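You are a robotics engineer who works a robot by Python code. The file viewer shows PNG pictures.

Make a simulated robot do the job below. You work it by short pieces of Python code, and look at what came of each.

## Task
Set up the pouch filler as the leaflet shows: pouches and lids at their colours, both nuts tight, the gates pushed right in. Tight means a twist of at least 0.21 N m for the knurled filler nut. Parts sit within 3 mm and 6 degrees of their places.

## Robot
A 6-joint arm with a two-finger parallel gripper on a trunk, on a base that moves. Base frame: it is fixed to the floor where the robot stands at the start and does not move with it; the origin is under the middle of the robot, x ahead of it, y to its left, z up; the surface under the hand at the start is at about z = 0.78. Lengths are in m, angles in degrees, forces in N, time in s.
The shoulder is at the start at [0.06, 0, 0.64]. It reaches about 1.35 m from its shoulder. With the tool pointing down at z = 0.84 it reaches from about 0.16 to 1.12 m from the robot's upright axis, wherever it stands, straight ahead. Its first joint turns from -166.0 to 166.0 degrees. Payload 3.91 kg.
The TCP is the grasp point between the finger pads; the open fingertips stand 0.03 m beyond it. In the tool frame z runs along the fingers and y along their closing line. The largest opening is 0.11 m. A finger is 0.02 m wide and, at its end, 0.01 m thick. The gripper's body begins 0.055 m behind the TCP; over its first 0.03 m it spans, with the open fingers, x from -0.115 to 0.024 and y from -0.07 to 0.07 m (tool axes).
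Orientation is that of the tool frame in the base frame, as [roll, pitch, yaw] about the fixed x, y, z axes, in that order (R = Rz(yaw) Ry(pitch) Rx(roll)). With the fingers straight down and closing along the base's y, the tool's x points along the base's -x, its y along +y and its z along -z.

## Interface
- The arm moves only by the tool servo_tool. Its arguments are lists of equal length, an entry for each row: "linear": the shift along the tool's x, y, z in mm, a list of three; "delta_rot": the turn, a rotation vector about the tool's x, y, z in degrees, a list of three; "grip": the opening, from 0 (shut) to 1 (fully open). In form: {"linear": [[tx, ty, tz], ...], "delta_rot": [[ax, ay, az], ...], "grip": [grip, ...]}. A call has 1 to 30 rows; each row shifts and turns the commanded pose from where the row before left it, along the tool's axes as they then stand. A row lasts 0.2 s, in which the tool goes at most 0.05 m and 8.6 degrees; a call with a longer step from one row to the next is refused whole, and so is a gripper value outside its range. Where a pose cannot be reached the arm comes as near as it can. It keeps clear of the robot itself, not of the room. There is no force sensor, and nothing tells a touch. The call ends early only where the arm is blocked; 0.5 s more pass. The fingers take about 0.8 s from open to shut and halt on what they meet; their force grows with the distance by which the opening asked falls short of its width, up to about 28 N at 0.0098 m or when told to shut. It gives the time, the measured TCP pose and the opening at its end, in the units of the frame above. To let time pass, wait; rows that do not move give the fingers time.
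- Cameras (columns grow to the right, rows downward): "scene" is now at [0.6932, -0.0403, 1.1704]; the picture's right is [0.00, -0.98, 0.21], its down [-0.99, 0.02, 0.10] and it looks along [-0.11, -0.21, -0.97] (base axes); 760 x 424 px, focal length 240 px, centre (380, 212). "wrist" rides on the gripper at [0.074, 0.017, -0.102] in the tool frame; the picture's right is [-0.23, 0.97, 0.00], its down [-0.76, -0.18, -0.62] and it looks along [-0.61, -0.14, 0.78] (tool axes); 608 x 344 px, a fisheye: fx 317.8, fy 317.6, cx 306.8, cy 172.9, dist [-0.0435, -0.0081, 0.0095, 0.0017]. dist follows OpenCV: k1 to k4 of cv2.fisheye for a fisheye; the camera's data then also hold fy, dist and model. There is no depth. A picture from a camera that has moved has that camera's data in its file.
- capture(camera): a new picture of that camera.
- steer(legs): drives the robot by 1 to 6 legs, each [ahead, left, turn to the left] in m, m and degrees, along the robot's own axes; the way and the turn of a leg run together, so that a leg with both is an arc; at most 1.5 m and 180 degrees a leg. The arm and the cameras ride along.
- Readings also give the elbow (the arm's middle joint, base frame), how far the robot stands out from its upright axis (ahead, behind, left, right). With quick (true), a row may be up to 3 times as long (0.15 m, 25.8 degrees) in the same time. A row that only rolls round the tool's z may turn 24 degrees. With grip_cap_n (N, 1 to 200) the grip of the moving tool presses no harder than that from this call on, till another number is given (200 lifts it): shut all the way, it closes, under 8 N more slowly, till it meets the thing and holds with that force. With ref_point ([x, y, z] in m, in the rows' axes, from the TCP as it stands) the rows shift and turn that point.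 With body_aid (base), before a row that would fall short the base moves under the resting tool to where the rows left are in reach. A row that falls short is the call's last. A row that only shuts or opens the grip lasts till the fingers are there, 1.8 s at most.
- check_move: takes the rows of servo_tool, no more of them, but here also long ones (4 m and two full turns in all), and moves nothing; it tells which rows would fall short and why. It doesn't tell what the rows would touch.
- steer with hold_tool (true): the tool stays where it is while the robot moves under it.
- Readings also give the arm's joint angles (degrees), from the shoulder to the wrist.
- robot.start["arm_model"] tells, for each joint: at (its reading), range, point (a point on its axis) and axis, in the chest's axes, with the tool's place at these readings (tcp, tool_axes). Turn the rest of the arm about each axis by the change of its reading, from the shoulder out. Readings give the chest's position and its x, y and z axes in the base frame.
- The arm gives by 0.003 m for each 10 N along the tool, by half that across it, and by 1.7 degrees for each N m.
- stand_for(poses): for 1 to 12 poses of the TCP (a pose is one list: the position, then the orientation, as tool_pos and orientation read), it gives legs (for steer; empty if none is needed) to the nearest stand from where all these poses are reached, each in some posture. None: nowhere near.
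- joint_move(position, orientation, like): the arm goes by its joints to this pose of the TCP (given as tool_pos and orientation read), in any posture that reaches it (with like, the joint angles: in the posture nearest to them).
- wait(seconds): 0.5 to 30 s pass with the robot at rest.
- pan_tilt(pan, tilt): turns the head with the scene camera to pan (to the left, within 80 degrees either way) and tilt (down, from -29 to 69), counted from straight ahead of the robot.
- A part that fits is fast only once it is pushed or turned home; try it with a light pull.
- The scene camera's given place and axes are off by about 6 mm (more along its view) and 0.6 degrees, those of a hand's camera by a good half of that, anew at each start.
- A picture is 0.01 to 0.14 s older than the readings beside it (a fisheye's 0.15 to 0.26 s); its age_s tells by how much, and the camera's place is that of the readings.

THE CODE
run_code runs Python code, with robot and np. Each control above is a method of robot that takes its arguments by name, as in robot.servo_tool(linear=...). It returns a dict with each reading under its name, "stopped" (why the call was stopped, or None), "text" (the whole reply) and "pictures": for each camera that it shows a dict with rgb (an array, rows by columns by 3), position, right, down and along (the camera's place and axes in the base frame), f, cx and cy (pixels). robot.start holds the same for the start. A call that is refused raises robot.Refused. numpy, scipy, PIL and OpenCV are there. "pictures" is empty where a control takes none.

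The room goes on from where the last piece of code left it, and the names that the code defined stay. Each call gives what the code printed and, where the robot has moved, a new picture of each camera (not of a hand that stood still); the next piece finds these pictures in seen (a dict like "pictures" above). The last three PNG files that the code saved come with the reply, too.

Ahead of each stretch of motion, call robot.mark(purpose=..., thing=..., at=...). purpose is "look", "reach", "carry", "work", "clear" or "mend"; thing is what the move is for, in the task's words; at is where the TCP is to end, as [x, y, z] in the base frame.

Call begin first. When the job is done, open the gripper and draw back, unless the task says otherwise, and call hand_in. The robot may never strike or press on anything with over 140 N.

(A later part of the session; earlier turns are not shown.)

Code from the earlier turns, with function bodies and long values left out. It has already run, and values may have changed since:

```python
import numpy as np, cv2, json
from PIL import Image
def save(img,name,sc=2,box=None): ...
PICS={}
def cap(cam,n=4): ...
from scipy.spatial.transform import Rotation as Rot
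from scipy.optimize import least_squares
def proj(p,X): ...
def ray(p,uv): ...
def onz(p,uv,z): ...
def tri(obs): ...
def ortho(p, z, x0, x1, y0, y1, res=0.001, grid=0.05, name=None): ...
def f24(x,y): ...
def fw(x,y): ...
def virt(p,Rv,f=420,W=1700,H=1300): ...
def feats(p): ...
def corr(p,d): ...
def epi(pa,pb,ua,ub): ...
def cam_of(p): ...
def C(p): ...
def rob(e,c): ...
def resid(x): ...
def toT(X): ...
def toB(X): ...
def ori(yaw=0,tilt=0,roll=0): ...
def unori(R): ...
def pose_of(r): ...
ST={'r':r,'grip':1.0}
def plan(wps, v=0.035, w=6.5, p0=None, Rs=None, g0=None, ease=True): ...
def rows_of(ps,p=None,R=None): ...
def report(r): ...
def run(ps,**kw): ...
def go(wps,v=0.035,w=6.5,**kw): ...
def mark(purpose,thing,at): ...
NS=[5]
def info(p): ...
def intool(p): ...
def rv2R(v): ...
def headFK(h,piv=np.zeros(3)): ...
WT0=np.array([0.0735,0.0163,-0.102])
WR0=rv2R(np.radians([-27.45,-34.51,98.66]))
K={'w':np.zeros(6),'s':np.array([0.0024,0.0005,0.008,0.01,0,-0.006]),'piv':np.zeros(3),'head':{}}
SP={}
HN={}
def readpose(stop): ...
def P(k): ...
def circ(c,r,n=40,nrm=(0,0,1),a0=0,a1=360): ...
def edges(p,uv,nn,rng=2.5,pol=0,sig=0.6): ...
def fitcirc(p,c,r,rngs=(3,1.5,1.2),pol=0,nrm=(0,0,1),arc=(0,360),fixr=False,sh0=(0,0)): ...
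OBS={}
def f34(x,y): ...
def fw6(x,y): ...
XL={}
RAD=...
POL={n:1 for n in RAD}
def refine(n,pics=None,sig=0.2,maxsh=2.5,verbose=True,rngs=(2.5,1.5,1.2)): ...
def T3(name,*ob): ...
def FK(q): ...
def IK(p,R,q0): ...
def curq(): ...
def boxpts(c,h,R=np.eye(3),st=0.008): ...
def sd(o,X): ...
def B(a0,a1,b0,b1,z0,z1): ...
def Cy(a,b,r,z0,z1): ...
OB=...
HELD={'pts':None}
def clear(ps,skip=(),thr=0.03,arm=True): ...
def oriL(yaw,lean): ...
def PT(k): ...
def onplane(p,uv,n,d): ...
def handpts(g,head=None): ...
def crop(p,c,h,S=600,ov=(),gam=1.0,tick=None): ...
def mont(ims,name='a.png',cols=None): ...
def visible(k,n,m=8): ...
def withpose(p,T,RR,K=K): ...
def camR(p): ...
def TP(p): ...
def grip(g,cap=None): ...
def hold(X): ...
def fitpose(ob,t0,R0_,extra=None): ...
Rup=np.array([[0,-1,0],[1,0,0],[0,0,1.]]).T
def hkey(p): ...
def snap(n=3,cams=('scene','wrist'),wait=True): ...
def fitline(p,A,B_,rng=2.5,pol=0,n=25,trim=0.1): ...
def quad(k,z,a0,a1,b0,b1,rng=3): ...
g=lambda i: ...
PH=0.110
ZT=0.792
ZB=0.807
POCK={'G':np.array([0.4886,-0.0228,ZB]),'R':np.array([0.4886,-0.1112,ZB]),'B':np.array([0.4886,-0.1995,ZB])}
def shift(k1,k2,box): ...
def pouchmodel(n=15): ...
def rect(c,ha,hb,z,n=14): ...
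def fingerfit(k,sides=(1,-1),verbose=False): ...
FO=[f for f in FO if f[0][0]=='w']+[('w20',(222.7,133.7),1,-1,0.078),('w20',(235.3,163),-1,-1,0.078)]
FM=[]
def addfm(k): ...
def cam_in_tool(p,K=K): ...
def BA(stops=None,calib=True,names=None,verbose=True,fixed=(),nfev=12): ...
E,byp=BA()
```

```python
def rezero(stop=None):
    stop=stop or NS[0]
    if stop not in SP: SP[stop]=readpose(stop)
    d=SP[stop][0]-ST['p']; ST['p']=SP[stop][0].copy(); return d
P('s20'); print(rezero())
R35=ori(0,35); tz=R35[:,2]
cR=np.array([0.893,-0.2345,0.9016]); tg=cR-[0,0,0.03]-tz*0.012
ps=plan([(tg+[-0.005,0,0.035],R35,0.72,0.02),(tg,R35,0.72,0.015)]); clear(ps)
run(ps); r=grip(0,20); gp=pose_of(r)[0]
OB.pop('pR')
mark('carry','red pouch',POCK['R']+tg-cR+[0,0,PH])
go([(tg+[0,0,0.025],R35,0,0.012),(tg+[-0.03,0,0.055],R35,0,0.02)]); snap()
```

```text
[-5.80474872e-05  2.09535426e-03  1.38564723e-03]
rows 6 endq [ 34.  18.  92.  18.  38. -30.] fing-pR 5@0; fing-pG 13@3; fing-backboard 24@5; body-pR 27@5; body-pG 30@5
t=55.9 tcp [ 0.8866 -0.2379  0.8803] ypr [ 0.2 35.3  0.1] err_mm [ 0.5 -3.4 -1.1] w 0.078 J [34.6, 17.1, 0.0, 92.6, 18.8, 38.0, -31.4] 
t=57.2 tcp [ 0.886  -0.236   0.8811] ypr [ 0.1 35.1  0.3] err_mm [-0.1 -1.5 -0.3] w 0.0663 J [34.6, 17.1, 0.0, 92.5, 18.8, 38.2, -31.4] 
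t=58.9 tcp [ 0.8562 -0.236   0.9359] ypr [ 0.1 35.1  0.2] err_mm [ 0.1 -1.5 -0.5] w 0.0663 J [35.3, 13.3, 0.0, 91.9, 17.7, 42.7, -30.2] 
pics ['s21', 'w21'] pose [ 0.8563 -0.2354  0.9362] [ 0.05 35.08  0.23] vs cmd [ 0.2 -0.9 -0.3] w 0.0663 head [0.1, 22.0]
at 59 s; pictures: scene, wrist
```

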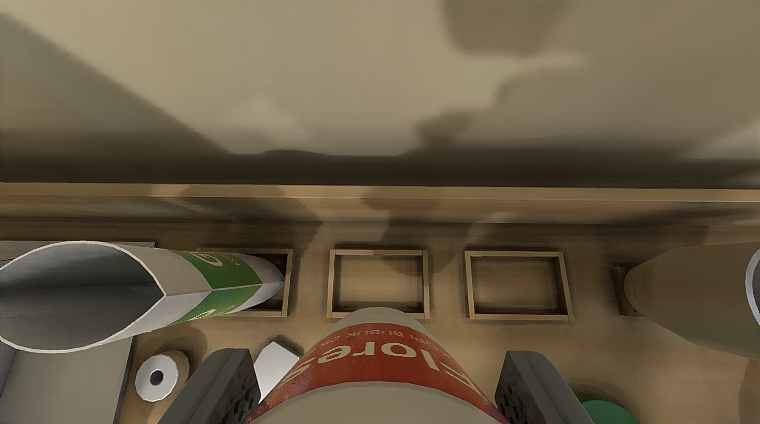

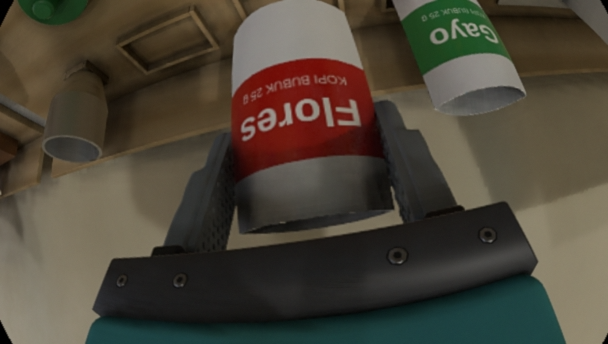

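```python
ST['p']=ST['p']+np.array([-0.00025,-0.0014,-0.0011])
hp=R35.T@(cR-[0,0,PH]-tg); hR=R35.T@Rup; hp[1]=0
HELD['pts']=hp+boxpts([0,0,PH/2],[0.033,0.018,PH/2])@hR.T
tpl=POCK['R']-R35@hp; print(tpl)
ps=plan([([0.78,-0.20,0.95],R35,0),(tpl+[0.05,-0.004,0.05],R35,0),(tpl+[0.008,0,0.035],R35,0,0.02),(tpl+[0,0,0.018],R35,0,0.01)],v=0.028); clear(ps)
run(ps); ks=snap()
def fixscene(k):
    p=PICS[k]; p['dt']=np.zeros(3); ff=fingerfit(k); ob=[o for o in ff.values() if o[3]<0.35]
    def f(x):
        p['dt']=x; return np.concatenate([(proj(PT(k),o[1])-o[0])/0.4 for o in ob]+[x/[0.0015,0.001,0.0004]])
    so=least_squares(f,np.zeros(3),x_scale=0.001,diff_step=None); p['dt']=so.x; print(k,'dt',(so.x*1000).round(1),len(ob))
def localize(ks,names,rngs=(4,1.5,1.2),verbose=True):
    st=PICS[ks[0]]['stop']; used=[]
    for k in ks:
        for n in names:
            if n in XL and visible(k,n):
                f=fitcirc(P(k),XL[n],RAD[n],pol=POL.get(n,0),rngs=rngs)
                if f and f['rms']<0.22 and f['n']>=44 and abs(f['r']-RAD[n])<0.0008 and np.linalg.norm(f['sh'])<6: OBS[n][k]=(f['uv'],0.2+f['rms']); used.append((k,n))
    RP=readpose(st)
    def f(x):
        T,R=RP[0]+x[:3],rv2R(x[3:])@RP[1]
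        return np.concatenate([rob((proj(withpose(PICS[k],T,R),XL[n])-OBS[n][k][0])/OBS[n][k][1],2) for k,n in used]+[x[:3]/0.0006,x[3:]/0.001])
    so=least_squares(f,np.zeros(6),x_scale=0.001); SP[st]=(RP[0]+so.x[:3],rv2R(so.x[3:])@RP[1])
    bad=[]
    for k,n in used:
        e=proj(P(k),XL[n])-OBS[n][k][0]
        if np.linalg.norm(e)>0.8: bad.append((k,n,e.round(1).tolist())); OBS[n].pop(k)
    if verbose: print('loc',st,len(used),'bad',bad,'vs read',(so.x[:3]*1000).round(1),np.degrees(so.x[3:]).round(2),'vs cmd',((SP[st][0]-PICS[ks[0]]['cmd'][0])*1000).round(1))
RAD.update(railL=0.0046,railR=0.0046,plateL=0.0044,plateR=0.0044,plateh1=0.0132,plateh2=0.0132,plateh3=0.0132)
LMS=['railL','railR','railh1','railh2','railh3','plateL','plateR','plateh1','plateh2','plateh3','spoutA','spoutB','spoutC','nut','nut2']
fixscene(ks[0]); localize(ks,LMS)
T,R=SP[NS[0]]; Xh=T+(hp+pouchmodel(31)@hR.T)@R.T
mont([crop(ks[0],(378,320),(90,50),1000,[Xh,rect(POCK['R'],0.021,0.0343,0.817)],gam=0.6),crop(ks[1],(305,120),(110,120),500,[Xh],gam=0.7)],'a.png') if 0 else None
Image.fromarray(np.hstack([crop(ks[0],(378,320),(90,54),1000,[Xh,rect(POCK['R'],0.021,0.0343,0.817)],gam=0.6),crop(ks[1],(305,120),(100,120),500,[Xh],gam=0.7)])).save('a.png')
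```

```text
[ 0.48171708 -0.1112      0.89682982]
rows 20 endq [ 37. -25. 132.  19.  42. -33.] held-frames 8@19; held-base 18@19; held-pB 19@14; held-pG 30@1
t=64.5 tcp [ 0.482  -0.1127  0.9146] ypr [ 0.1 35.1  0.2] err_mm [ 0.3 -1.5 -0.2] w 0.0663 J [37.7, -24.7, 0.0, 131.6, 19.8, 42.0, -34.1] 
pics ['s22', 'w22'] pose [ 0.4824 -0.1114  0.9148] [ 0.13 35.09  0.18] vs cmd [ 0.7 -0.2 -0. ] w 0.0663 head [0.1, 22.0]
s22 dt [ 1.   0.4 -0.5] 2
loc 22 9 bad [] vs read [-0.1  0.1 -0.3] [ 0.02  0.   -0.01] vs cmd [ 0.6 -0.1 -0.4]
at 65 s; pictures: scene, wrist, a.png
```

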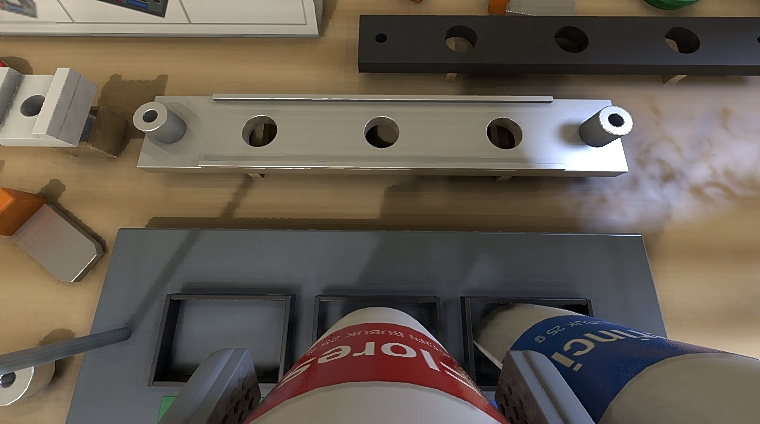

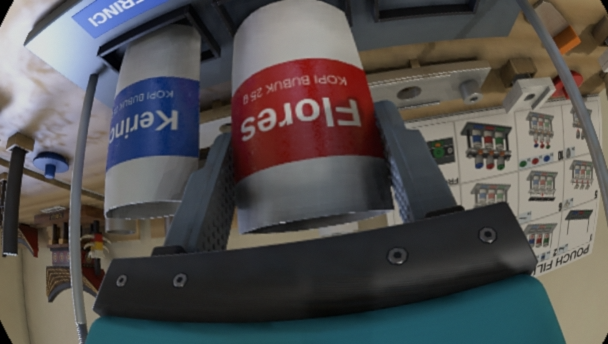

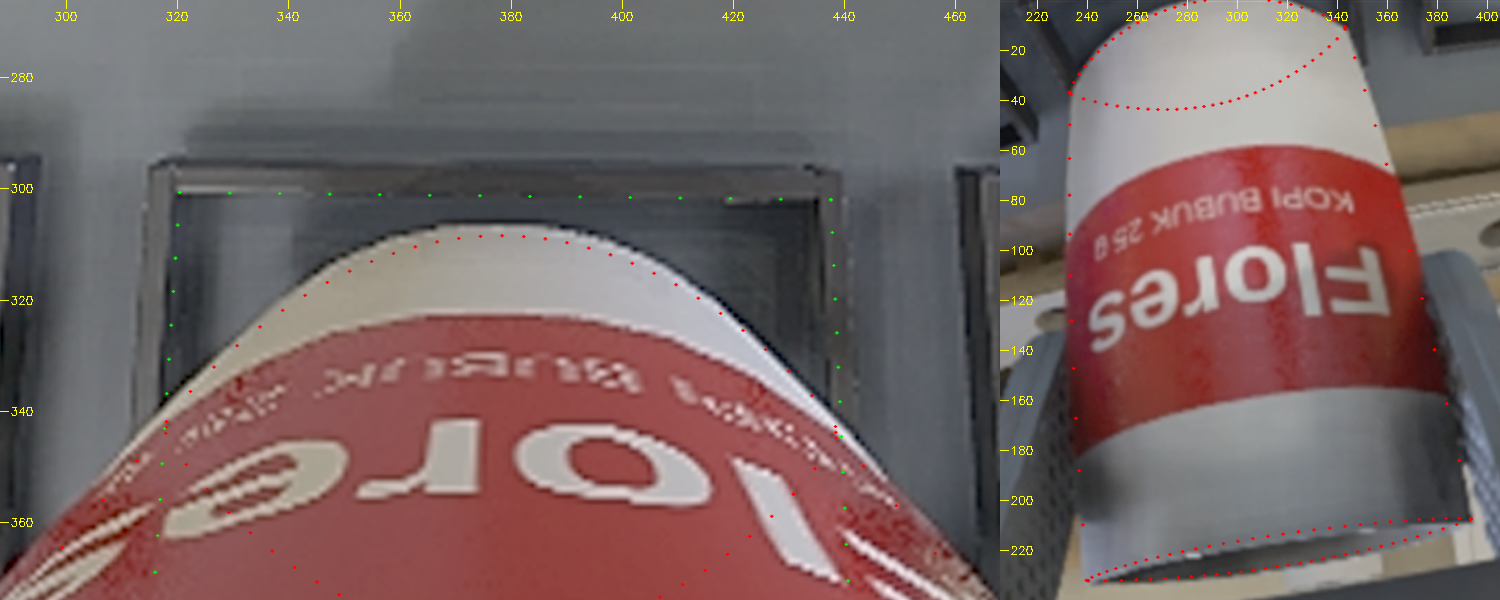

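```python
p0=ST['p'].copy()
run(plan([(p0+[-0.0005,0,-0.0172],None,0,0.006)],ease=True)); ks=snap(n=1)
print(shift('w22',ks[1],(250,80,370,200)))
```

```text
t=66.3 tcp [ 0.4813 -0.1113  0.8982] ypr [ 0.1 35.1  0.2] err_mm [ 0.1 -0.1  0.6] w 0.0663 J [37.9, -24.4, 0.0, 133.2, 20.7, 40.2, -35.3] 
pics ['s23', 'w23'] pose [ 0.4811 -0.1114  0.8981] [ 0.1  35.05  0.18] vs cmd [-0.2 -0.2  0.4] w 0.0663 head [0.1, 22.0]
(array([ 0.01, -0.02], dtype=float32), 0.998)
at 67 s; pictures: scene, wrist
```

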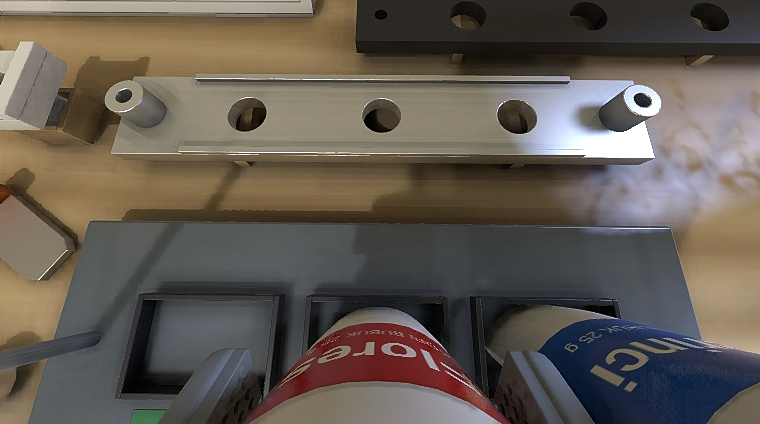

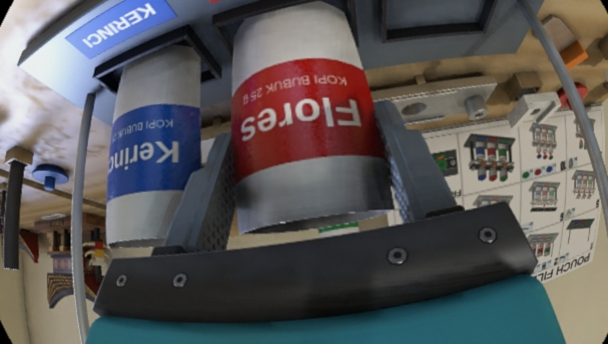

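```python
HELD['pts']=None
OB['pR']=B(0.470,0.507,-0.1445,-0.078,ZB,0.917); OB['pG']=B(0.875,0.911,-0.1637,-0.0968,ZT,0.902)
p0=ST['p'].copy()
mark('clear','red pouch',p0+[0,0,0.07])
grip(0.648)
cG=np.array([0.893,-0.1302,0.9016]); tg=cG-[0,0,0.03]-tz*0.012
ps=plan([(p0+[-0.003,0,0.07],R35,0.648,0.025)]); clear(ps); run(ps)
mark('reach','green pouch',tg)
ps=plan([(p0+[0.06,-0.01,0.085],R35,0.72),(tg+[-0.06,-0.004,0.075],R35,0.72),(tg+[-0.012,0,0.055],R35,0.72,0.02)]); clear(ps+plan([(tg,R35,0.72)],p0=ps[-1][0]))
run(ps); ks=snap(); fixscene(ks[0]); localize(ks,['nut2'])
Xg=cG-[0,0,PH]+pouchmodel(31)@Rup.T
Image.fromarray(np.hstack([crop(ks[0],(378,330),(110,66),1000,[Xg],gam=0.6),crop(ks[1],(305,90),(100,120),500,[Xg],gam=0.7)])).save('a.png')
```

```text
t=67.4 tcp [ 0.481  -0.1124  0.8971] ypr [ 0.2 35.   0.1] err_mm [-0.2 -1.2 -0.5] w 0.0712 J [37.8, -24.4, 0.0, 133.2, 20.6, 40.3, -35.2] 
rows 4 endq [ 38. -26. 127.  17.  48. -31.] fing-pR 2@0; fing-pB 4@0
t=68.7 tcp [ 0.4793 -0.1122  0.9685] ypr [ 0.2 35.   0. ] err_mm [ 1.1 -1.   0.9] w 0.0712 J [38.0, -25.9, 0.0, 126.7, 18.0, 47.9, -31.6] 
rows 19 endq [ 26.  15.  96.  12.  35. -19.] fing-pG 3@16; body-leaflet 20@15; fing-leaflet 21@15; fing-pR 22@0; fing-pB 23@0; fing-backboard 24@18; wrist-leaflet 24@18
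t=73.0 tcp [ 0.8746 -0.1306  0.9381] ypr [ 0.1 35.   0.1] err_mm [ 0.5 -0.4  1.7] w 0.0793 J [26.8, 12.1, 0.0, 93.2, 10.8, 40.6, -18.1] 
pics ['s24', 'w24'] pose [ 0.8743 -0.1303  0.9375] [ 0.09 34.94  0.17] vs cmd [ 0.2 -0.1  1.1] w 0.0793 head [0.1, 22.0]
s24 dt [ 1.9  0.7 -0.4] 2
loc 24 1 bad [] vs read [ 0.2 -0.1 -0.1] [-0. -0. -0.] vs cmd [ 0.4 -0.2  1. ]
at 74 s; pictures: scene, wrist, a.png
```

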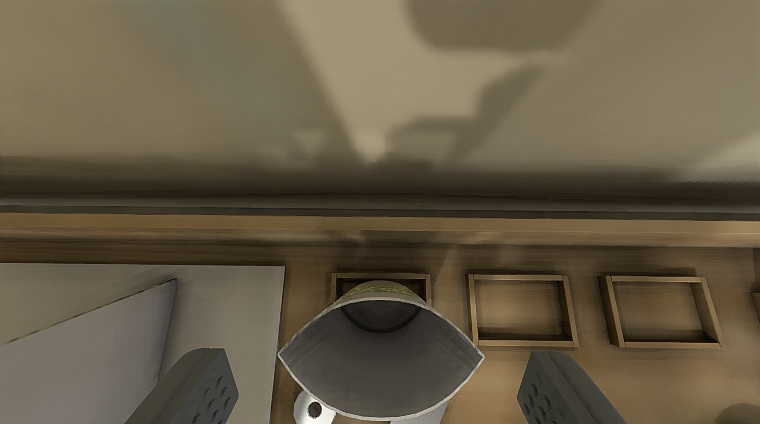

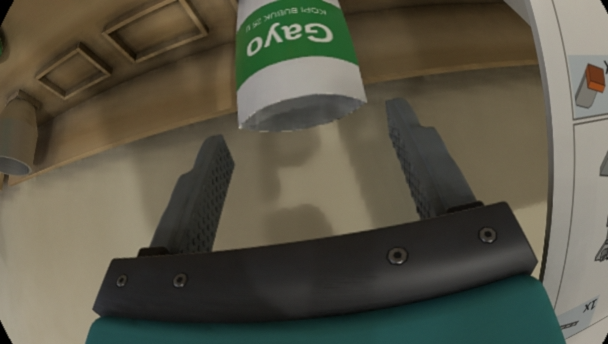

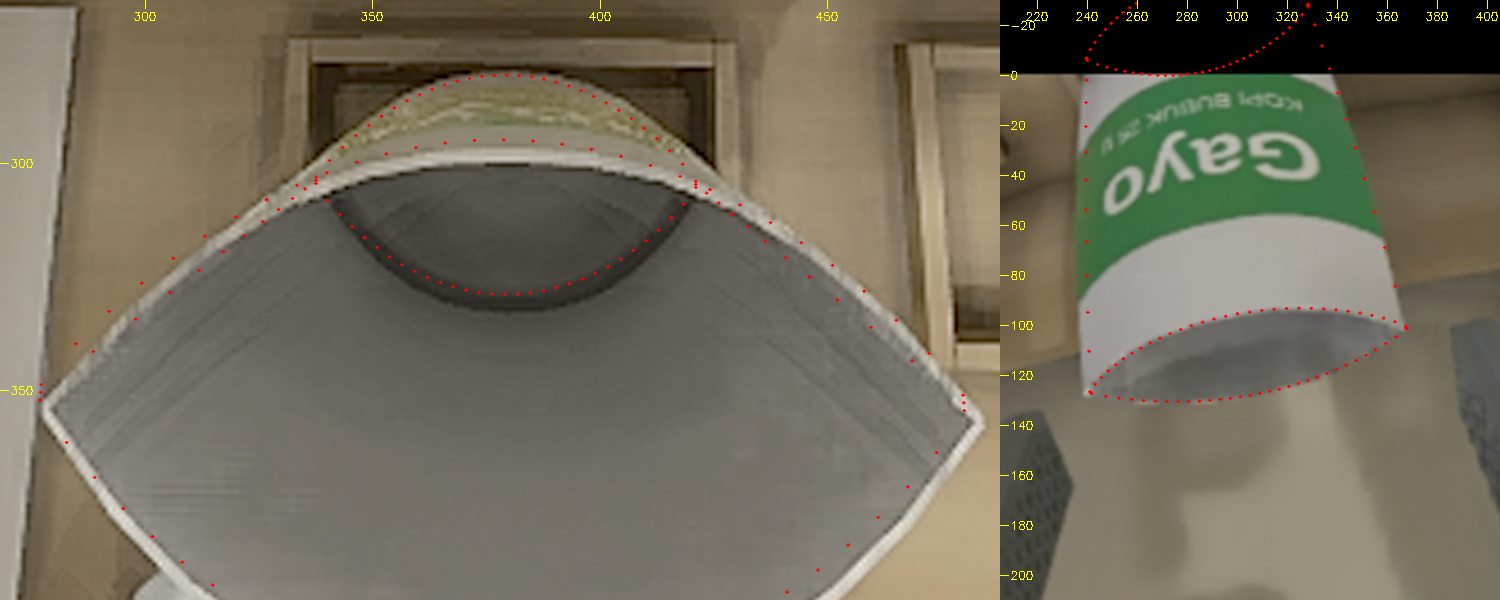

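```python
cG=np.array([0.8924,-0.131,0.9016]); tg=cG-[0,0,0.03]-tz*0.012
run(plan([(tg+[-0.003,0,0.025],R35,0.72,0.02),(tg,R35,0.72,0.012)])); r=grip(0,20)
assert r['grip_width']>0.06
OB.pop('pG'); HELD['pts']=hp+boxpts([0,0,PH/2],[0.033,0.018,PH/2])@hR.T
tpl=POCK['G']-R35@hp
mark('carry','green pouch',tpl)
ps=plan([(tg+[0,0,0.025],R35,0,0.012),(tg+[-0.04,-0.005,0.07],R35,0,0.025),([0.68,-0.12,0.985],R35,0),([0.56,-0.03,0.99],R35,0),(tpl+[0.005,0,0.08],R35,0,0.025),(tpl+[0,0,0.018],R35,0,0.02)],v=0.028); clear(ps)
clear(ps+plan([(tpl,R35,0.66)],p0=ps[-1][0],g0=0.66),arm=False) if 0 else None
```

```text
t=75.1 tcp [ 0.8871 -0.1311  0.8815] ypr [ 0.1 35.   0.1] err_mm [ 1.6 -0.1  0.1] w 0.0793 J [26.7, 14.5, 0.0, 96.0, 12.0, 35.6, -19.6] 
t=76.4 tcp [ 0.8866 -0.1315  0.883 ] ypr [ 0.1 35.2  0.4] err_mm [ 1.1 -0.5  1.6] w 0.0665 J [26.7, 14.4, 0.0, 96.2, 12.4, 35.2, -20.0] 
rows 26 endq [ 22. -27. 133.   6.  39. -11.] held-table 5@0; held-frames 8@25; body-rodL 16@23; held-base 18@25; held-pR 19@20; body-leaflet 21@0; held-backboard 25@0; fing-backboard 26@0; wrist-leaflet 26@0; held-rodL 27@21; held-nut2 27@3; head-rodL 29@25
at 76 s; pictures: scene, wrist
```

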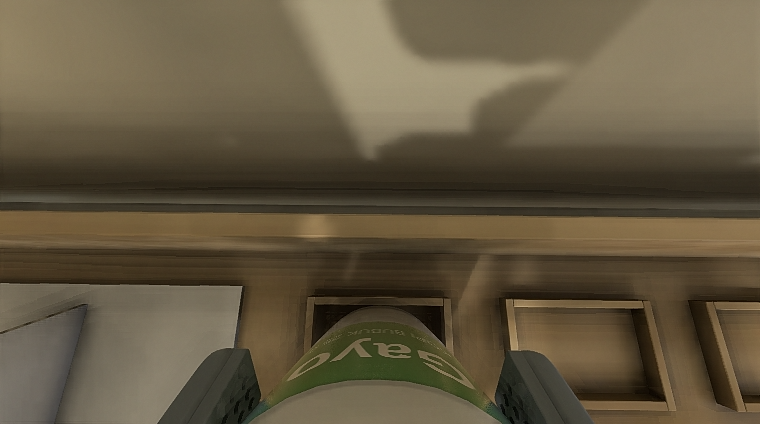

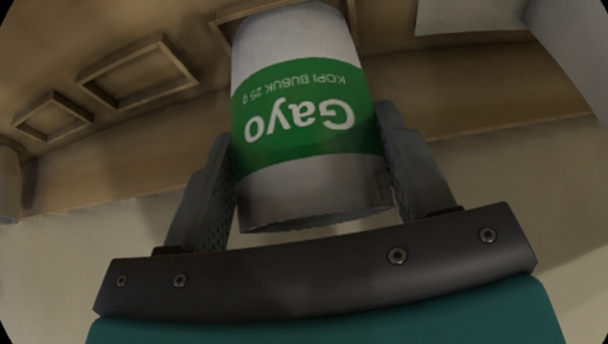

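```python
run(ps); ks=snap(); fixscene(ks[0]); localize(ks,LMS)
T,R=SP[NS[0]]; Xh=T+(hp+pouchmodel(31)@hR.T)@R.T
Image.fromarray(np.hstack([crop(ks[0],(378,320),(90,54),1000,[Xh,rect(POCK['G'],0.021,0.0343,0.817)],gam=0.6),crop(ks[1],(305,120),(100,120),500,[Xh],gam=0.7)])).save('a.png')
```

```text
t=82.6 tcp [ 0.4824 -0.0232  0.9161] ypr [ 0.1 34.9  0. ] err_mm [ 0.7 -0.4  1.3] w 0.0665 J [22.1, -27.4, 0.0, 133.0, 6.6, 39.8, -11.0] 
pics ['s25', 'w25'] pose [ 0.4823 -0.0222  0.9162] [5.000e-02 3.494e+01 3.000e-02] vs cmd [0.6 0.6 1.4] w 0.0665 head [0.1, 22.0]
s25 dt [ 0.8  0.4 -0.5] 2
loc 25 9 bad [] vs read [-0.5 -0.  -0.3] [ 0.02 -0.   -0.02] vs cmd [0.  0.5 1. ]
at 83 s; pictures: scene, wrist, a.png
```

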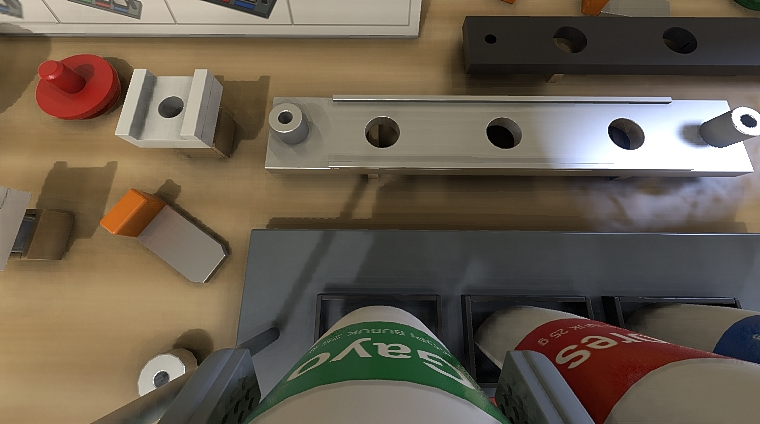

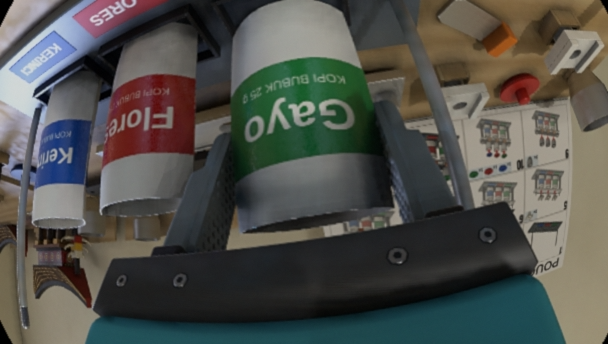

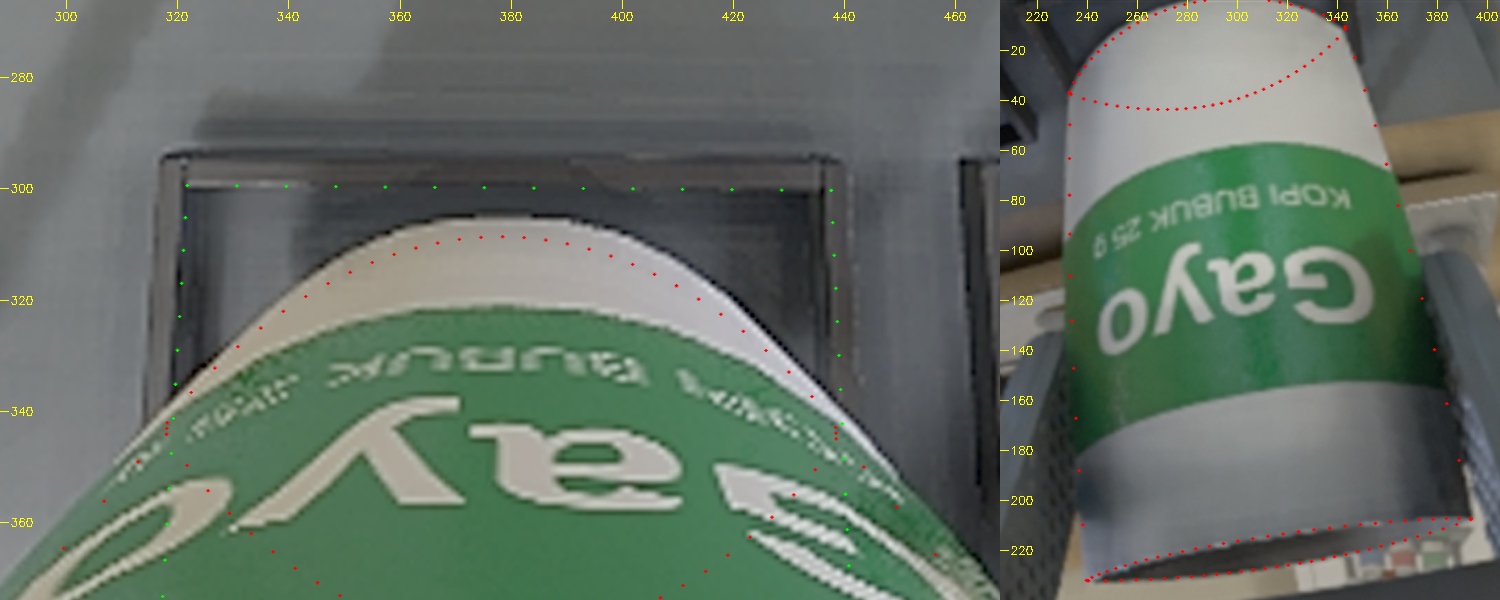

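```python
p0=ST['p'].copy()
r=run(plan([(p0+[-0.0007,-0.0002,-0.018],None,0,0.006)]))
p,R=pose_of(r); assert abs(p[2]-ST['p'][2])<0.0025 and abs(unori(R)[2])<0.6
HELD['pts']=None; OB['pG']=B(0.470,0.507,-0.056,0.0105,ZB,0.917)
p0=ST['p'].copy(); mark('clear','green pouch',p0+[0,0,0.08]); grip(0.648)
Rv0=ori(0,0); print(XL['spacerL'],XL['spacerR'])
sL=XL['spacerL'].copy()
ps=plan([(p0+[-0.003,0,0.075],R35,0.648,0.025),([0.475,-0.015,1.05],ori(0,25),0.6)]); clear(ps); run(ps); snap(n=1,cams=('scene',),wait=False)
mark('reach','left spacer',sL+[0,0,0.005])
ps=plan([([0.468,0.10,1.06],ori(0,15),0.5),(sL+[0,-0.02,0.095],Rv0,0.35),(sL+[0,0,0.055],Rv0,0.33,0.02)]); clear(ps); run(ps)
ks=snap(); fixscene(ks[0]); localize(ks,LMS)
save(PICS['s26']['rgb'],'a.png',1)
```

```text
t=84.5 tcp [ 0.4823 -0.0233  0.8967] ypr [ 0.1 34.9  0. ] err_mm [ 1.3 -0.3 -0.1] w 0.0665 J [22.2, -27.0, 0.0, 134.7, 6.9, 37.6, -11.5] 
t=85.2 tcp [ 0.4814 -0.0221  0.8973] ypr [ 0.1 34.9  0. ] err_mm [0.3 0.9 0.5] w 0.0714 J [22.0, -26.9, 0.0, 134.8, 6.8, 37.5, -11.3] 
[0.45745228 0.2894485  0.93287972] [ 0.52793746 -0.4625026   0.93185633]
rows 7 endq [ 20. -26. 116.   2.  65.  -6.] fing-pG 2@0; fing-pR 4@0; fing-rodL 9@4; body-rodL 19@0; head-rodL 28@0
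t=87.1 tcp [ 0.4747 -0.0173  1.0509] ypr [ 0.1 25.2 -0.1] err_mm [-0.3 -2.3  0.9] w 0.0664 J [20.5, -25.8, 0.0, 116.1, 2.6, 64.6, -6.3] 
pics ['s26'] pose [ 0.475  -0.0164  1.0509] [ 0.12 25.22 -0.13] vs cmd [-0.  -1.4  0.9] w 0.0664 head [0.1, 22.0]
rows 12 endq [-19. -11. 109.   0.  81.  34.] fing-rodL 22@0; fing-spacerL 26@11
t=90.1 tcp [0.458 0.289 0.989] ypr [-0.1 -0.2 -0.1] err_mm [ 0.5 -0.5  1.1] w 0.0374 J [-19.5, -10.7, 0.0, 109.3, 0.1, 81.4, 34.5] 
pics ['s27', 'w27'] pose [0.4589 0.2899 0.9886] [-0.1  -0.14 -0.  ] vs cmd [1.5 0.4 0.8] w 0.0374 head [0.1, 22.0]
s27 dt [ 0.8  0.4 -0.1] 2
loc 27 7 bad [] vs read [-0.3  0.7 -0.1] [ 0.03 -0.01  0.06] vs cmd [1.2 1.1 0.6]
at 91 s; pictures: scene, wrist, a.png
```

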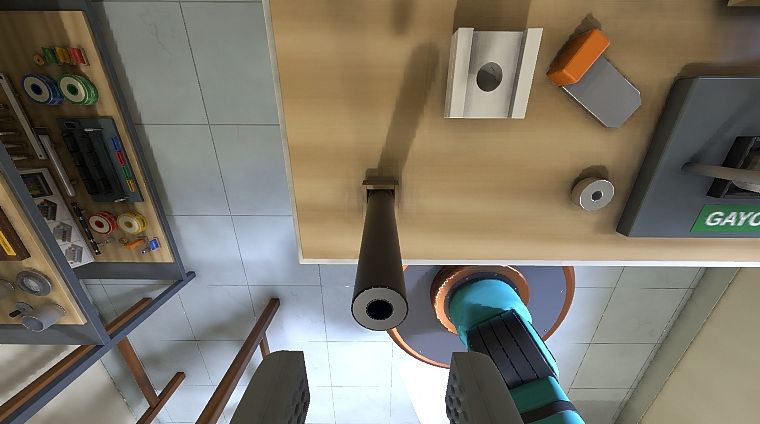

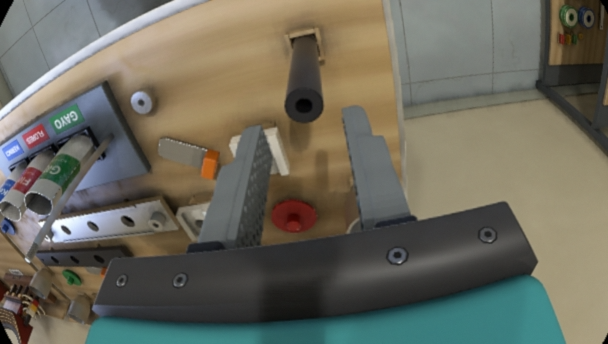

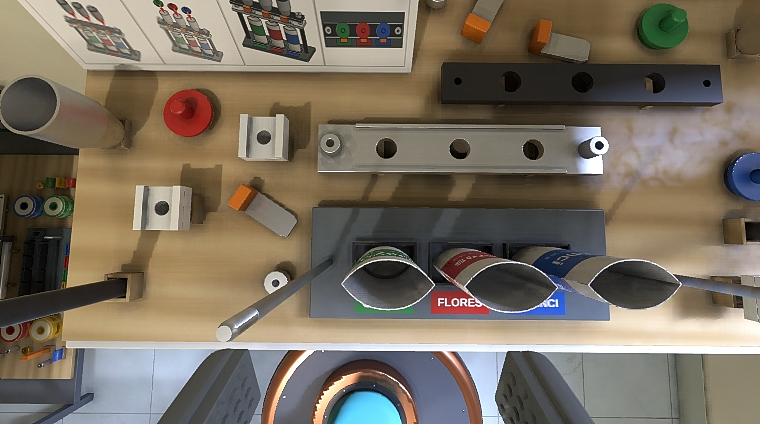

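```python
def mcirc(ks,c,r,pol=0,rngs=(4,1.5,1.2),tool=False,z=None,it=2,verbose=True,**kw):
    c=np.array(c,float); G=PT if tool else P
    for i in range(it):
        ob=[];rs=[]
        for k in ks:
            f=fitcirc(G(k),c,r,pol=pol,rngs=rngs if i==0 else rngs[1:],**kw)
            if f: ob.append((G(k),f['uv'])); rs.append((k,round(f['r']*1000,2),round(f['rms'],2)))
        if len(ob)>=2 and z is None: c,e=tri(ob)
        elif len(ob)>=1:
            q=[onz(p,uv,c[2] if z is None else z) for p,uv in ob]; c=np.mean(q,0); e=((np.array(q)-c)[:,:2]*1000).round(1).tolist()
        else: print('no fit'); return c
    if verbose: print(c.round(4),e,rs)
    return c
fixscene('s26'); localize(['s26'],LMS)
c=mcirc(['s27','w27'],sL,0.0046,pol=1); sL=mcirc(['s27','w27'],c,0.0105)
rodL=np.array([0.4887,0.0412,0.998]); rodR=np.array([0.4885,-0.2636,0.998])
mont([crop('s26',rodL,14,300),crop('s7',rodL,14,300),crop('s3',rodL,14,300),crop('w27',rodL,14,300),crop('s7',rodR,14,300),crop('s3',rodR,14,300),crop('w22',rodR,14,300),crop('w23',rodR,14,300),crop('w25',rodR,14,300),crop('s26',(238,320),28,300)],'a.png',5)
```

```text
s26 dt [ 0.9  0.4 -0.4] 2
loc 26 11 bad [] vs read [ 0.4  0.4 -0.4] [ 0.01 -0.02 -0.02] vs cmd [ 0.4 -1.   0.5]
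[0.4566 0.29   0.9324] [[-0.0, -0.0], [-0.0, 0.0]] [('s27', np.float64(4.9), 0.21), ('w27', np.float64(4.63), 0.14)]
[0.4566 0.2902 0.9325] [[0.3, 0.0], [0.2, -0.0]] [('s27', np.float64(10.6), 0.2), ('w27', np.float64(10.84), 0.21)]
at 91 s; pictures: a.png
```

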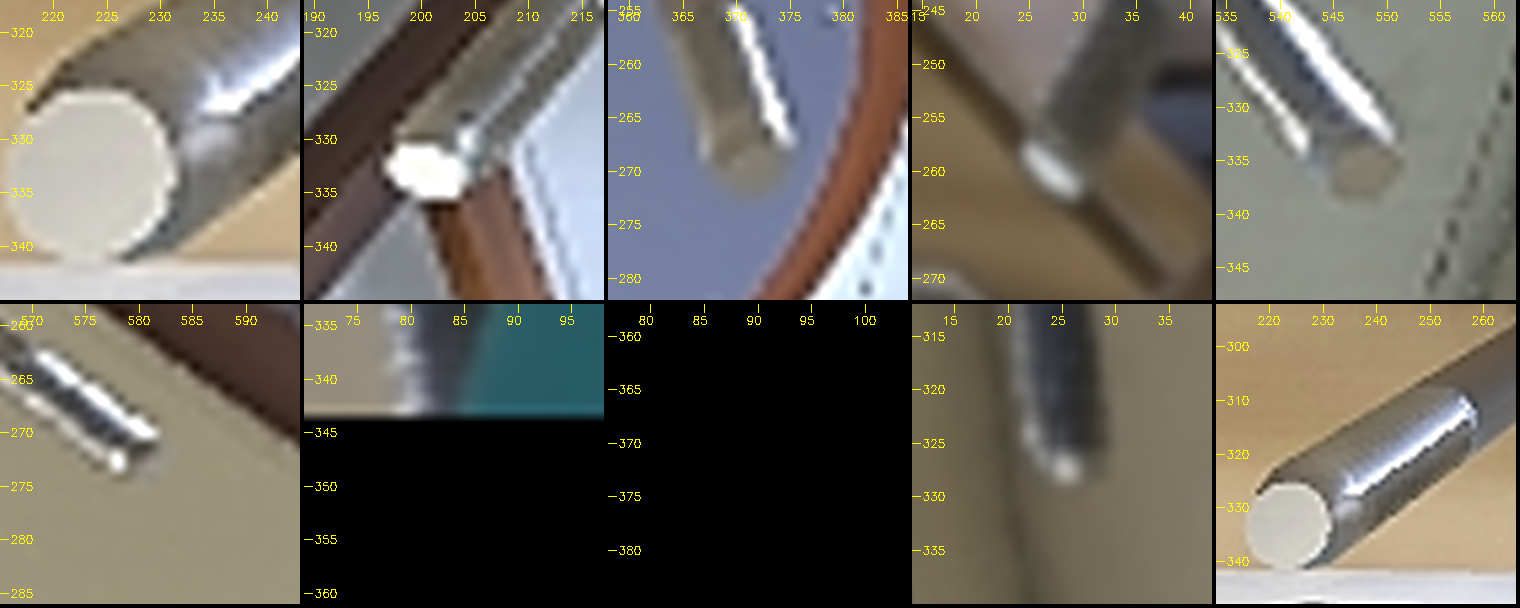

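```python
rodL=T3('rodL',('s26',(223.4,333.4)),('s7',(200.6,333)),('w27',(27.2,260)),('s3',(371.7,269.5)))
rodR=T3('rodR',('s7',(547.7,335.9)),('s3',(580,272.4)),('w25',(25.7,328)))
print(fitcirc(P('s26'),rodL,0.0027,pol=-1))
T3('thread end',('s26',(254,314.5)),('s7',(210,321.5)))
print(onz(P('s26'),np.array([254,314.5]),0.975),onz(P('s26'),np.array([254,314.5]),0.98))
tg=sL+[0,0,0.002]
run(plan([(tg+[-0.0006,-0.0005,0.02],Rv0,0.31,0.02),(tg+[-0.0006,-0.0005,0],Rv0,0.31,0.012)])); r=grip(0,22)
assert 0.017<r['grip_width']<0.024
OB.pop('spacerL')
mark('carry','left spacer',[rodL[0],rodL[1],0.95])
HELD['pts']=boxpts([0,0,0.072],[0.0105,0.0105,0.0702])
ps=plan([(tg+[0,0,0.04],Rv0,0,0.015),(tg+[0.008,-0.05,0.12],Rv0,0),([0.482,0.10,1.15],Rv0,0),(rodL+[0,0,0.152],Rv0,0,0.02)],v=0.03); clear(ps)
run(ps); ks=snap(); fixscene(ks[0]); localize(ks,LMS)
```

```text
rodL [0.4887 0.0421 0.9999] 0.5
rodR [ 0.4879 -0.262   0.9993] 0.6
{'uv': array([223.45767983, 333.25718563]), 'sh': array([-0.19870462,  0.38838418]), 'r': np.float64(0.0029426565463151833), 'rms': 0.1356487666458426, 'n': 47}
thread end [0.4934 0.0362 0.9923] 3.2
[0.48668249 0.04355796 0.975     ] [0.48845721 0.04102911 0.98      ]
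t=92.4 tcp [0.4568 0.289  0.9356] ypr [-0.1 -0.2 -0.1] err_mm [ 0.7 -0.7  1.1] w 0.0344 J [-19.6, -10.2, 0.0, 114.5, 0.1, 75.8, 34.5] 
t=93.4 tcp [0.4574 0.2893 0.9334] ypr [-0.1 -0.  -0.1] err_mm [ 1.4 -0.4 -1.1] w 0.0215 J [-19.8, -10.2, 0.0, 114.5, -0.1, 75.7, 34.8] 
rows 18 endq [ 11. -14.  95.   0.  99.   4.] held-table 6@0; held-rodL 10@16
t=97.5 tcp [0.4898 0.0408 1.1521] ypr [-0.1 -0.1  0. ] err_mm [ 1.1 -1.3  0.2] w 0.0215 J [11.5, -14.3, 0.0, 95.1, 0.0, 99.1, 3.4] 
pics ['s28', 'w28'] pose [0.49   0.0416 1.1522] [-0.14 -0.05 -0.12] vs cmd [ 1.3 -0.5  0.4] w 0.0215 head [0.1, 22.0]
s28 dt [ 0.8  1.  -0. ] 1
loc 28 16 bad [] vs read [ 0.3  0.  -0.1] [ 0.01 -0.02  0.05] vs cmd [ 1.6 -0.5  0.3]
at 98 s; pictures: scene, wrist
```

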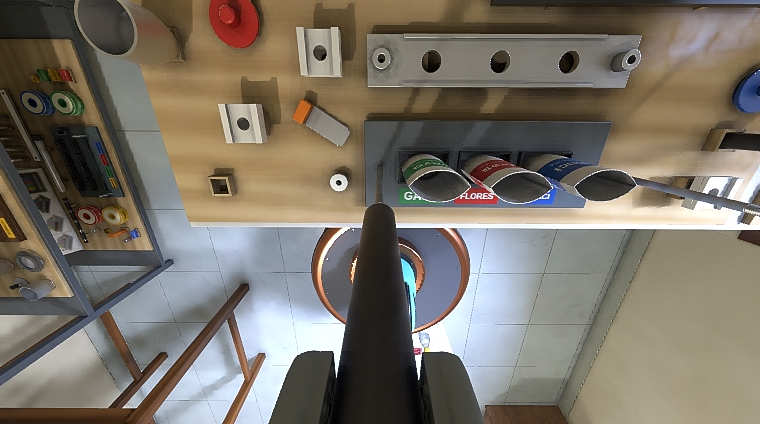

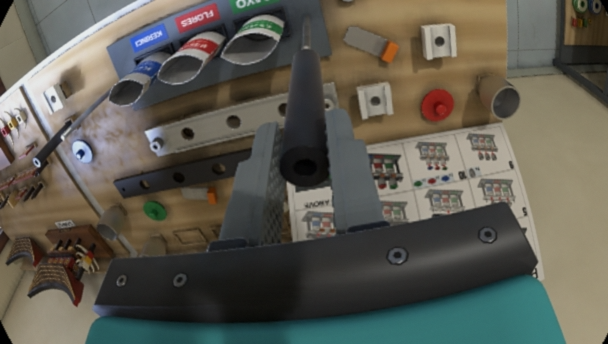

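```python
def tubefit(ks,top,L,r,show=True,rod=None,zr=(0.25,0.95)):
    # fits axis of a near-vertical tube: unknown top (3) and bottom (2); uses side silhouettes, lower rim arcs and top circle in wrist
    top=np.array(top,float); bot=top-[0,0,L]; x=np.concatenate([top,bot[:2],[r]])
    def curves(x,k):
        p=P(k); top=x[:3]; r=x[5]; bot=np.array([x[3],x[4],x[2]-L]); ax=(top-bot)/np.linalg.norm(top-bot); out=[]
        v=p['position']-bot; v-=ax*(v@ax); d=np.linalg.norm(v); v/=d; u=np.cross(ax,v); al=np.arccos(r/d)
        for s_ in (1,-1):
            o=r*(np.cos(al)*v+s_*np.sin(al)*u); t=np.linspace(*zr,24)[:,None]; X=top+(bot-top)*t+o; out.append((X,np.tile(ax,(24,1))))
        t=np.linspace(-al*0.85,al*0.85,24)[:,None]; out.append((bot+r*(np.cos(t)*v+np.sin(t)*u),-np.sin(t)*v+np.cos(t)*u))
        if k[0]=='w':
            t=np.linspace(0,2*np.pi,24,endpoint=False)[:,None]; out.append((top+0.0047*(np.cos(t)*v+np.sin(t)*u),-np.sin(t)*v+np.cos(t)*u))
        return np.vstack([o[0] for o in out]),np.vstack([o[1] for o in out])
    for rng in (5,2.5,1.2,1.2):
        ms=[]
        for k in ks:
            X,Tn=curves(x,k); uv=proj(P(k),X); ut=proj(P(k),X+Tn*1e-4)-uv; nn=np.stack([ut[:,1],-ut[:,0]],-1); nn/=np.linalg.norm(nn,axis=1,keepdims=True)
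            off,st=edges(P(k),uv,nn,rng); ms.append((k,uv+off[:,None]*nn,nn,(st>2)*1.))
        f=lambda x: np.concatenate([rob(np.sum((proj(P(k),curves(x,k)[0])-m)*nn,1),0.4)*w for k,m,nn,w in ms])
        so=least_squares(f,x,x_scale=0.001); x=so.x
    print('tube top',x[:3].round(4),'bottom',x[3:5].round(4),round(x[2]-L,4),'r',round(x[5]*1000,2),'med',np.median(abs(so.fun)).round(2))
    if show: mont([crop(k,np.array([x[3],x[4],x[2]-L]),(34,34),450,[curves(x,k)[0]]+([np.linspace(rod-[0,0,0.19],rod,20)] if rod is not None else []),gam=0.6) for k in ks]+[crop(ks[1],x[:3],(40,40),450,[curves(x,ks[1])[0]],gam=0.5)],'a.png')
    return x[:3],np.array([x[3],x[4],x[2]-L])
T,R=SP[28]; top,bot=tubefit(ks,T+[-0.0005,0,-0.001],0.1405,0.0107,rod=rodL); print('rod-bot mm',((rodL-bot)*1000).round(1),'tcp',T.round(4))
```

```text
tube top [0.49   0.0417 1.1507] bottom [0.491  0.0422] 1.0102 r 10.75 med 0.19
rod-bot mm [ -2.3  -0.  -10.3] tcp [0.4903 0.0416 1.1522]
at 98 s; pictures: a.png
```

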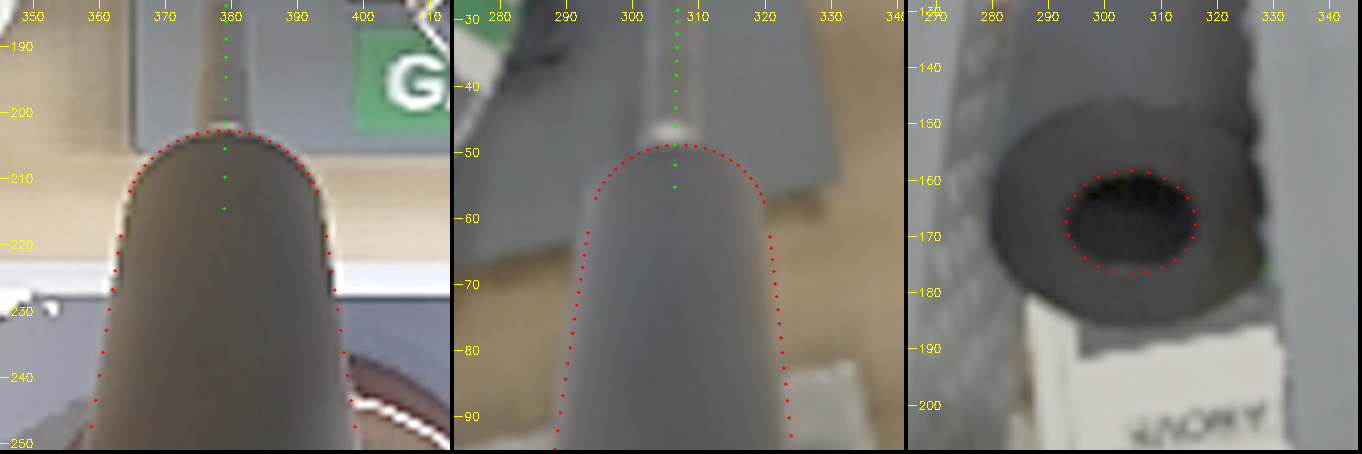

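```python
def free(r,tol=0.002):
    p,R=pose_of(r); return (p[2]-ST['p'][2])<tol and np.degrees(np.linalg.norm(Rot.from_matrix(R@ST['R'].T).as_rotvec()))<0.6
p0=ST['p'].copy(); d=rodL-bot
r=run(plan([(p0+[d[0],d[1],-0.005],None,0,0.003),(p0+[d[0],d[1],-0.016],None,0,0.004)],ease=False))
if free(r):
    zend=p0[2]-(bot[2]-ZB)+0.0008
    dt_=rodL-top
    r=run(plan([([p0[0]+dt_[0],p0[1]+dt_[1],zend+0.012],None,0,0.022),([p0[0]+dt_[0],p0[1]+dt_[1],zend],None,0,0.006)]))
snap(n=1)
```

```text
t=99.3 tcp [0.4893 0.0415 1.1357] ypr [-0.1 -0.  -0.1] err_mm [ 2.9 -0.6 -0.2] w 0.0215 J [11.4, -14.9, 0.0, 97.4, -0.1, 97.5, 3.5] 
t=102.0 tcp [0.4881 0.0419 0.9508] ypr [-0.1 -0.  -0.1] err_mm [ 0.8 -0.7  1.3] w 0.0215 J [11.4, -15.8, 0.0, 117.5, -0.1, 78.2, 3.6] 
pics ['s29', 'w29'] pose [0.488  0.0423 0.9505] [-0.13 -0.   -0.14] vs cmd [ 0.6 -0.3  1. ] w 0.0215 head [0.1, 22.0]
at 102 s; pictures: scene, wrist
```

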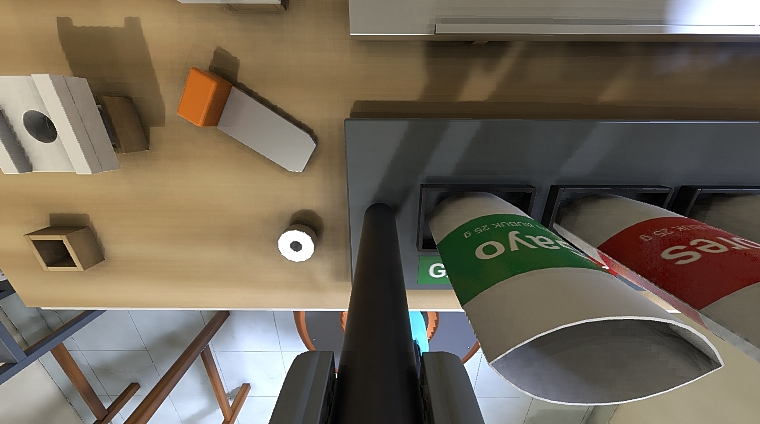

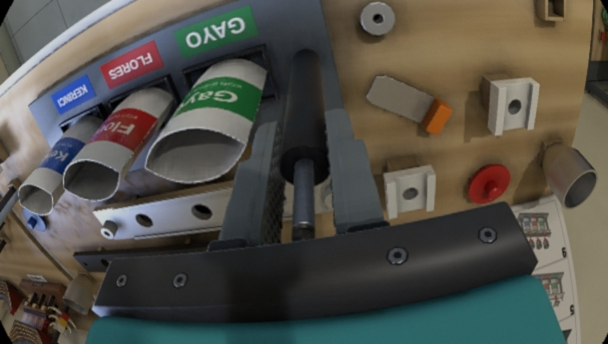

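```python
HELD['pts']=None; OB['rodL']=Cy(rodL[0],rodL[1],0.0035,ZT,1.0); OB['rodR']=Cy(rodR[0],rodR[1],0.0035,ZT,1.0); OB['spL']=Cy(rodL[0],rodL[1],0.011,ZT,0.948)
p0=ST['p'].copy(); mark('clear','left spacer',p0+[0,0,0.1]); grip(0.31)
go([(p0+[0,0,0.10],None,0.31)],v=0.03)
sR=XL['spacerR'].copy()
mark('reach','right spacer',sR+[0,0,0.002])
ps=plan([([0.505,-0.30,1.06],Rv0,0.33),(sR+[0,0.02,0.095],Rv0,0.33),(sR+[0,0,0.055],Rv0,0.33,0.02)]); clear(ps); run(ps)
ks=snap(); fixscene(ks[0]); localize(ks,LMS)
c=mcirc(ks,sR,0.0047,pol=1); sR=mcirc(ks,c,0.0107)
```

```text
t=103.0 tcp [0.487  0.0433 0.9487] ypr [-0.1 -0.1 -0.1] err_mm [-0.3  0.7 -0.8] w 0.0345 J [11.3, -15.7, 0.0, 117.6, -0.1, 78.1, 3.7] 
t=104.5 tcp [0.4899 0.0406 1.0501] ypr [-0.1 -0.1 -0.1] err_mm [ 2.6 -1.9  0.6] w 0.0345 J [11.5, -15.9, 0.0, 107.3, -0.1, 88.6, 3.5] 
rows 19 endq [ 60.   7.  91.   0.  82. -45.] fing-rodL 20@0; fing-spacerR 24@18; fing-rodR 28@8
t=109.6 tcp [ 0.53   -0.4622  0.9881] ypr [-0.1 -0.1 -0.2] err_mm [2.  0.3 1.2] w 0.0356 J [60.3, 7.1, 0.0, 90.6, -0.1, 82.1, -45.2] 
pics ['s30', 'w30'] pose [ 0.5302 -0.4622  0.9872] [-0.15 -0.06 -0.18] vs cmd [2.2 0.3 0.4] w 0.0356 head [0.1, 22.0]
s30 dt [1.7 0.5 0.2] 2
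loc 30 6 bad [] vs read [-0.4  0.4 -0.1] [ 0.03 -0.    0.  ] vs cmd [1.9 0.7 0.3]
[ 0.528  -0.4619  0.9323] [[0.2, 0.0], [0.2, -0.0]] [('s30', np.float64(4.71), 0.17), ('w30', np.float64(4.52), 0.08)]
[ 0.5279 -0.4617  0.9318] [[-0.2, -0.0], [-0.1, 0.0]] [('s30', np.float64(10.91), 0.17), ('w30', np.float64(10.79), 0.21)]
at 110 s; pictures: scene, wrist
```

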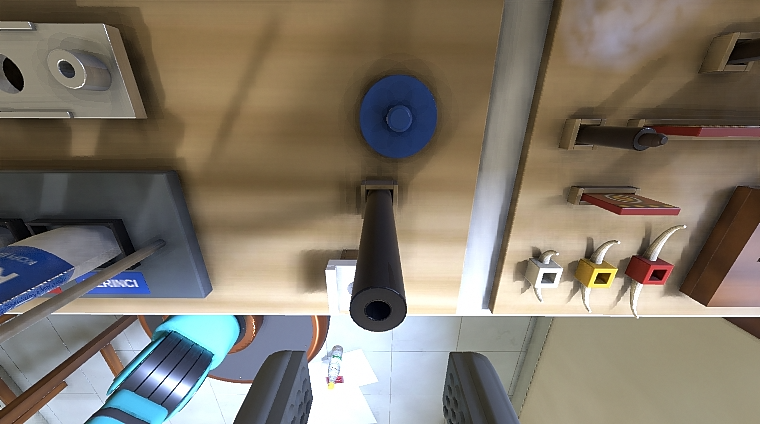

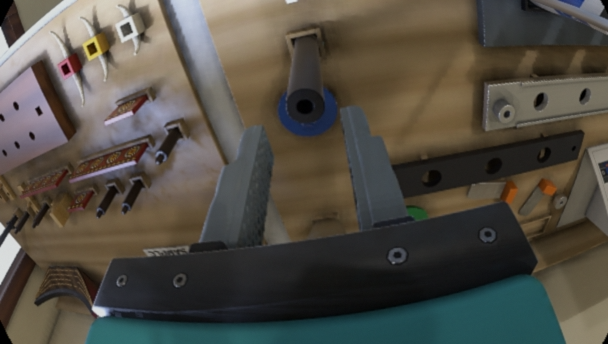

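```python
ST['p']=ST['p']+np.array([0.0013,0.0001,0.0004])
tg=sR+[0,0,0.002]
run(plan([(tg+[0,0,0.02],Rv0,0.31,0.02),(tg,Rv0,0.31,0.012)])); r=grip(0,22)
assert 0.017<r['grip_width']<0.024
OB.pop('spacerR')
mark('carry','right spacer',[rodR[0],rodR[1],0.95])
HELD['pts']=boxpts([0,0,0.072],[0.0105,0.0105,0.0702])
ps=plan([(tg+[0,0,0.04],Rv0,0,0.015),(tg+[-0.008,0.04,0.13],Rv0,0),(rodR+[0.006,-0.04,0.158],Rv0,0),(rodR+[0,0,0.154],Rv0,0,0.015)],v=0.03); clear(ps)
run(ps); ks=snap(); fixscene(ks[0]); localize(ks,LMS)
T,R=SP[NS[0]]; top,bot=tubefit(ks,T+[0,0,-0.002],0.1405,0.0107,rod=rodR); print('rod-bot mm',((rodR-bot)*1000).round(1),'tcp',T.round(4))
```

```text
t=111.6 tcp [ 0.528  -0.4623  0.9337] ypr [-0.1 -0.2 -0.1] err_mm [ 0.1 -0.6 -0.1] w 0.0337 J [60.3, 7.5, 0.0, 95.8, -0.2, 76.6, -45.3] 
t=112.9 tcp [ 0.5272 -0.4624  0.933 ] ypr [-0.1  0.3 -0.1] err_mm [-0.7 -0.7 -0.8] w 0.0215 J [60.5, 7.3, 0.0, 96.0, 0.2, 76.3, -45.5] 
rows 18 endq [ 48.  -7.  88.   0.  98. -33.] held-table 5@0; held-rodR 11@17
t=116.9 tcp [ 0.4869 -0.2634  1.1535] ypr [-0.1  0.3 -0.1] err_mm [-1.  -1.3  0.2] w 0.0215 J [48.0, -6.9, 0.0, 88.5, 0.1, 98.1, -33.0] 
pics ['s31', 'w31'] pose [ 0.4873 -0.2628  1.1539] [-0.14  0.25 -0.1 ] vs cmd [-0.6 -0.8  0.7] w 0.0215 head [0.1, 22.0]
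s31 dt [ 0.9  1.8 -0. ] 1
loc 31 16 bad [('w31', 'railL', [0.7, 0.4]), ('w31', 'railh1', [0.8, 0.3]), ('w31', 'railh2', [0.9, 0.1]), ('w31', 'railh3', [1.1, 0.3]), ('w31', 'spoutA', [0.8, 0.3]), ('w31', 'spoutC', [0.9, 0.0])] vs read [-0.2 -0.2 -0.4] [-0.01 -0.02  0.  ] vs cmd [-0.8 -1.   0.2]
tube top [ 0.488  -0.2632  1.152 ] bottom [ 0.489 -0.263] 1.0115 r 10.25 med 0.2
rod-bot mm [ -1.    0.9 -12.3] tcp [ 0.4871 -0.263   1.1535]
at 117 s; pictures: scene, wrist, a.png
```

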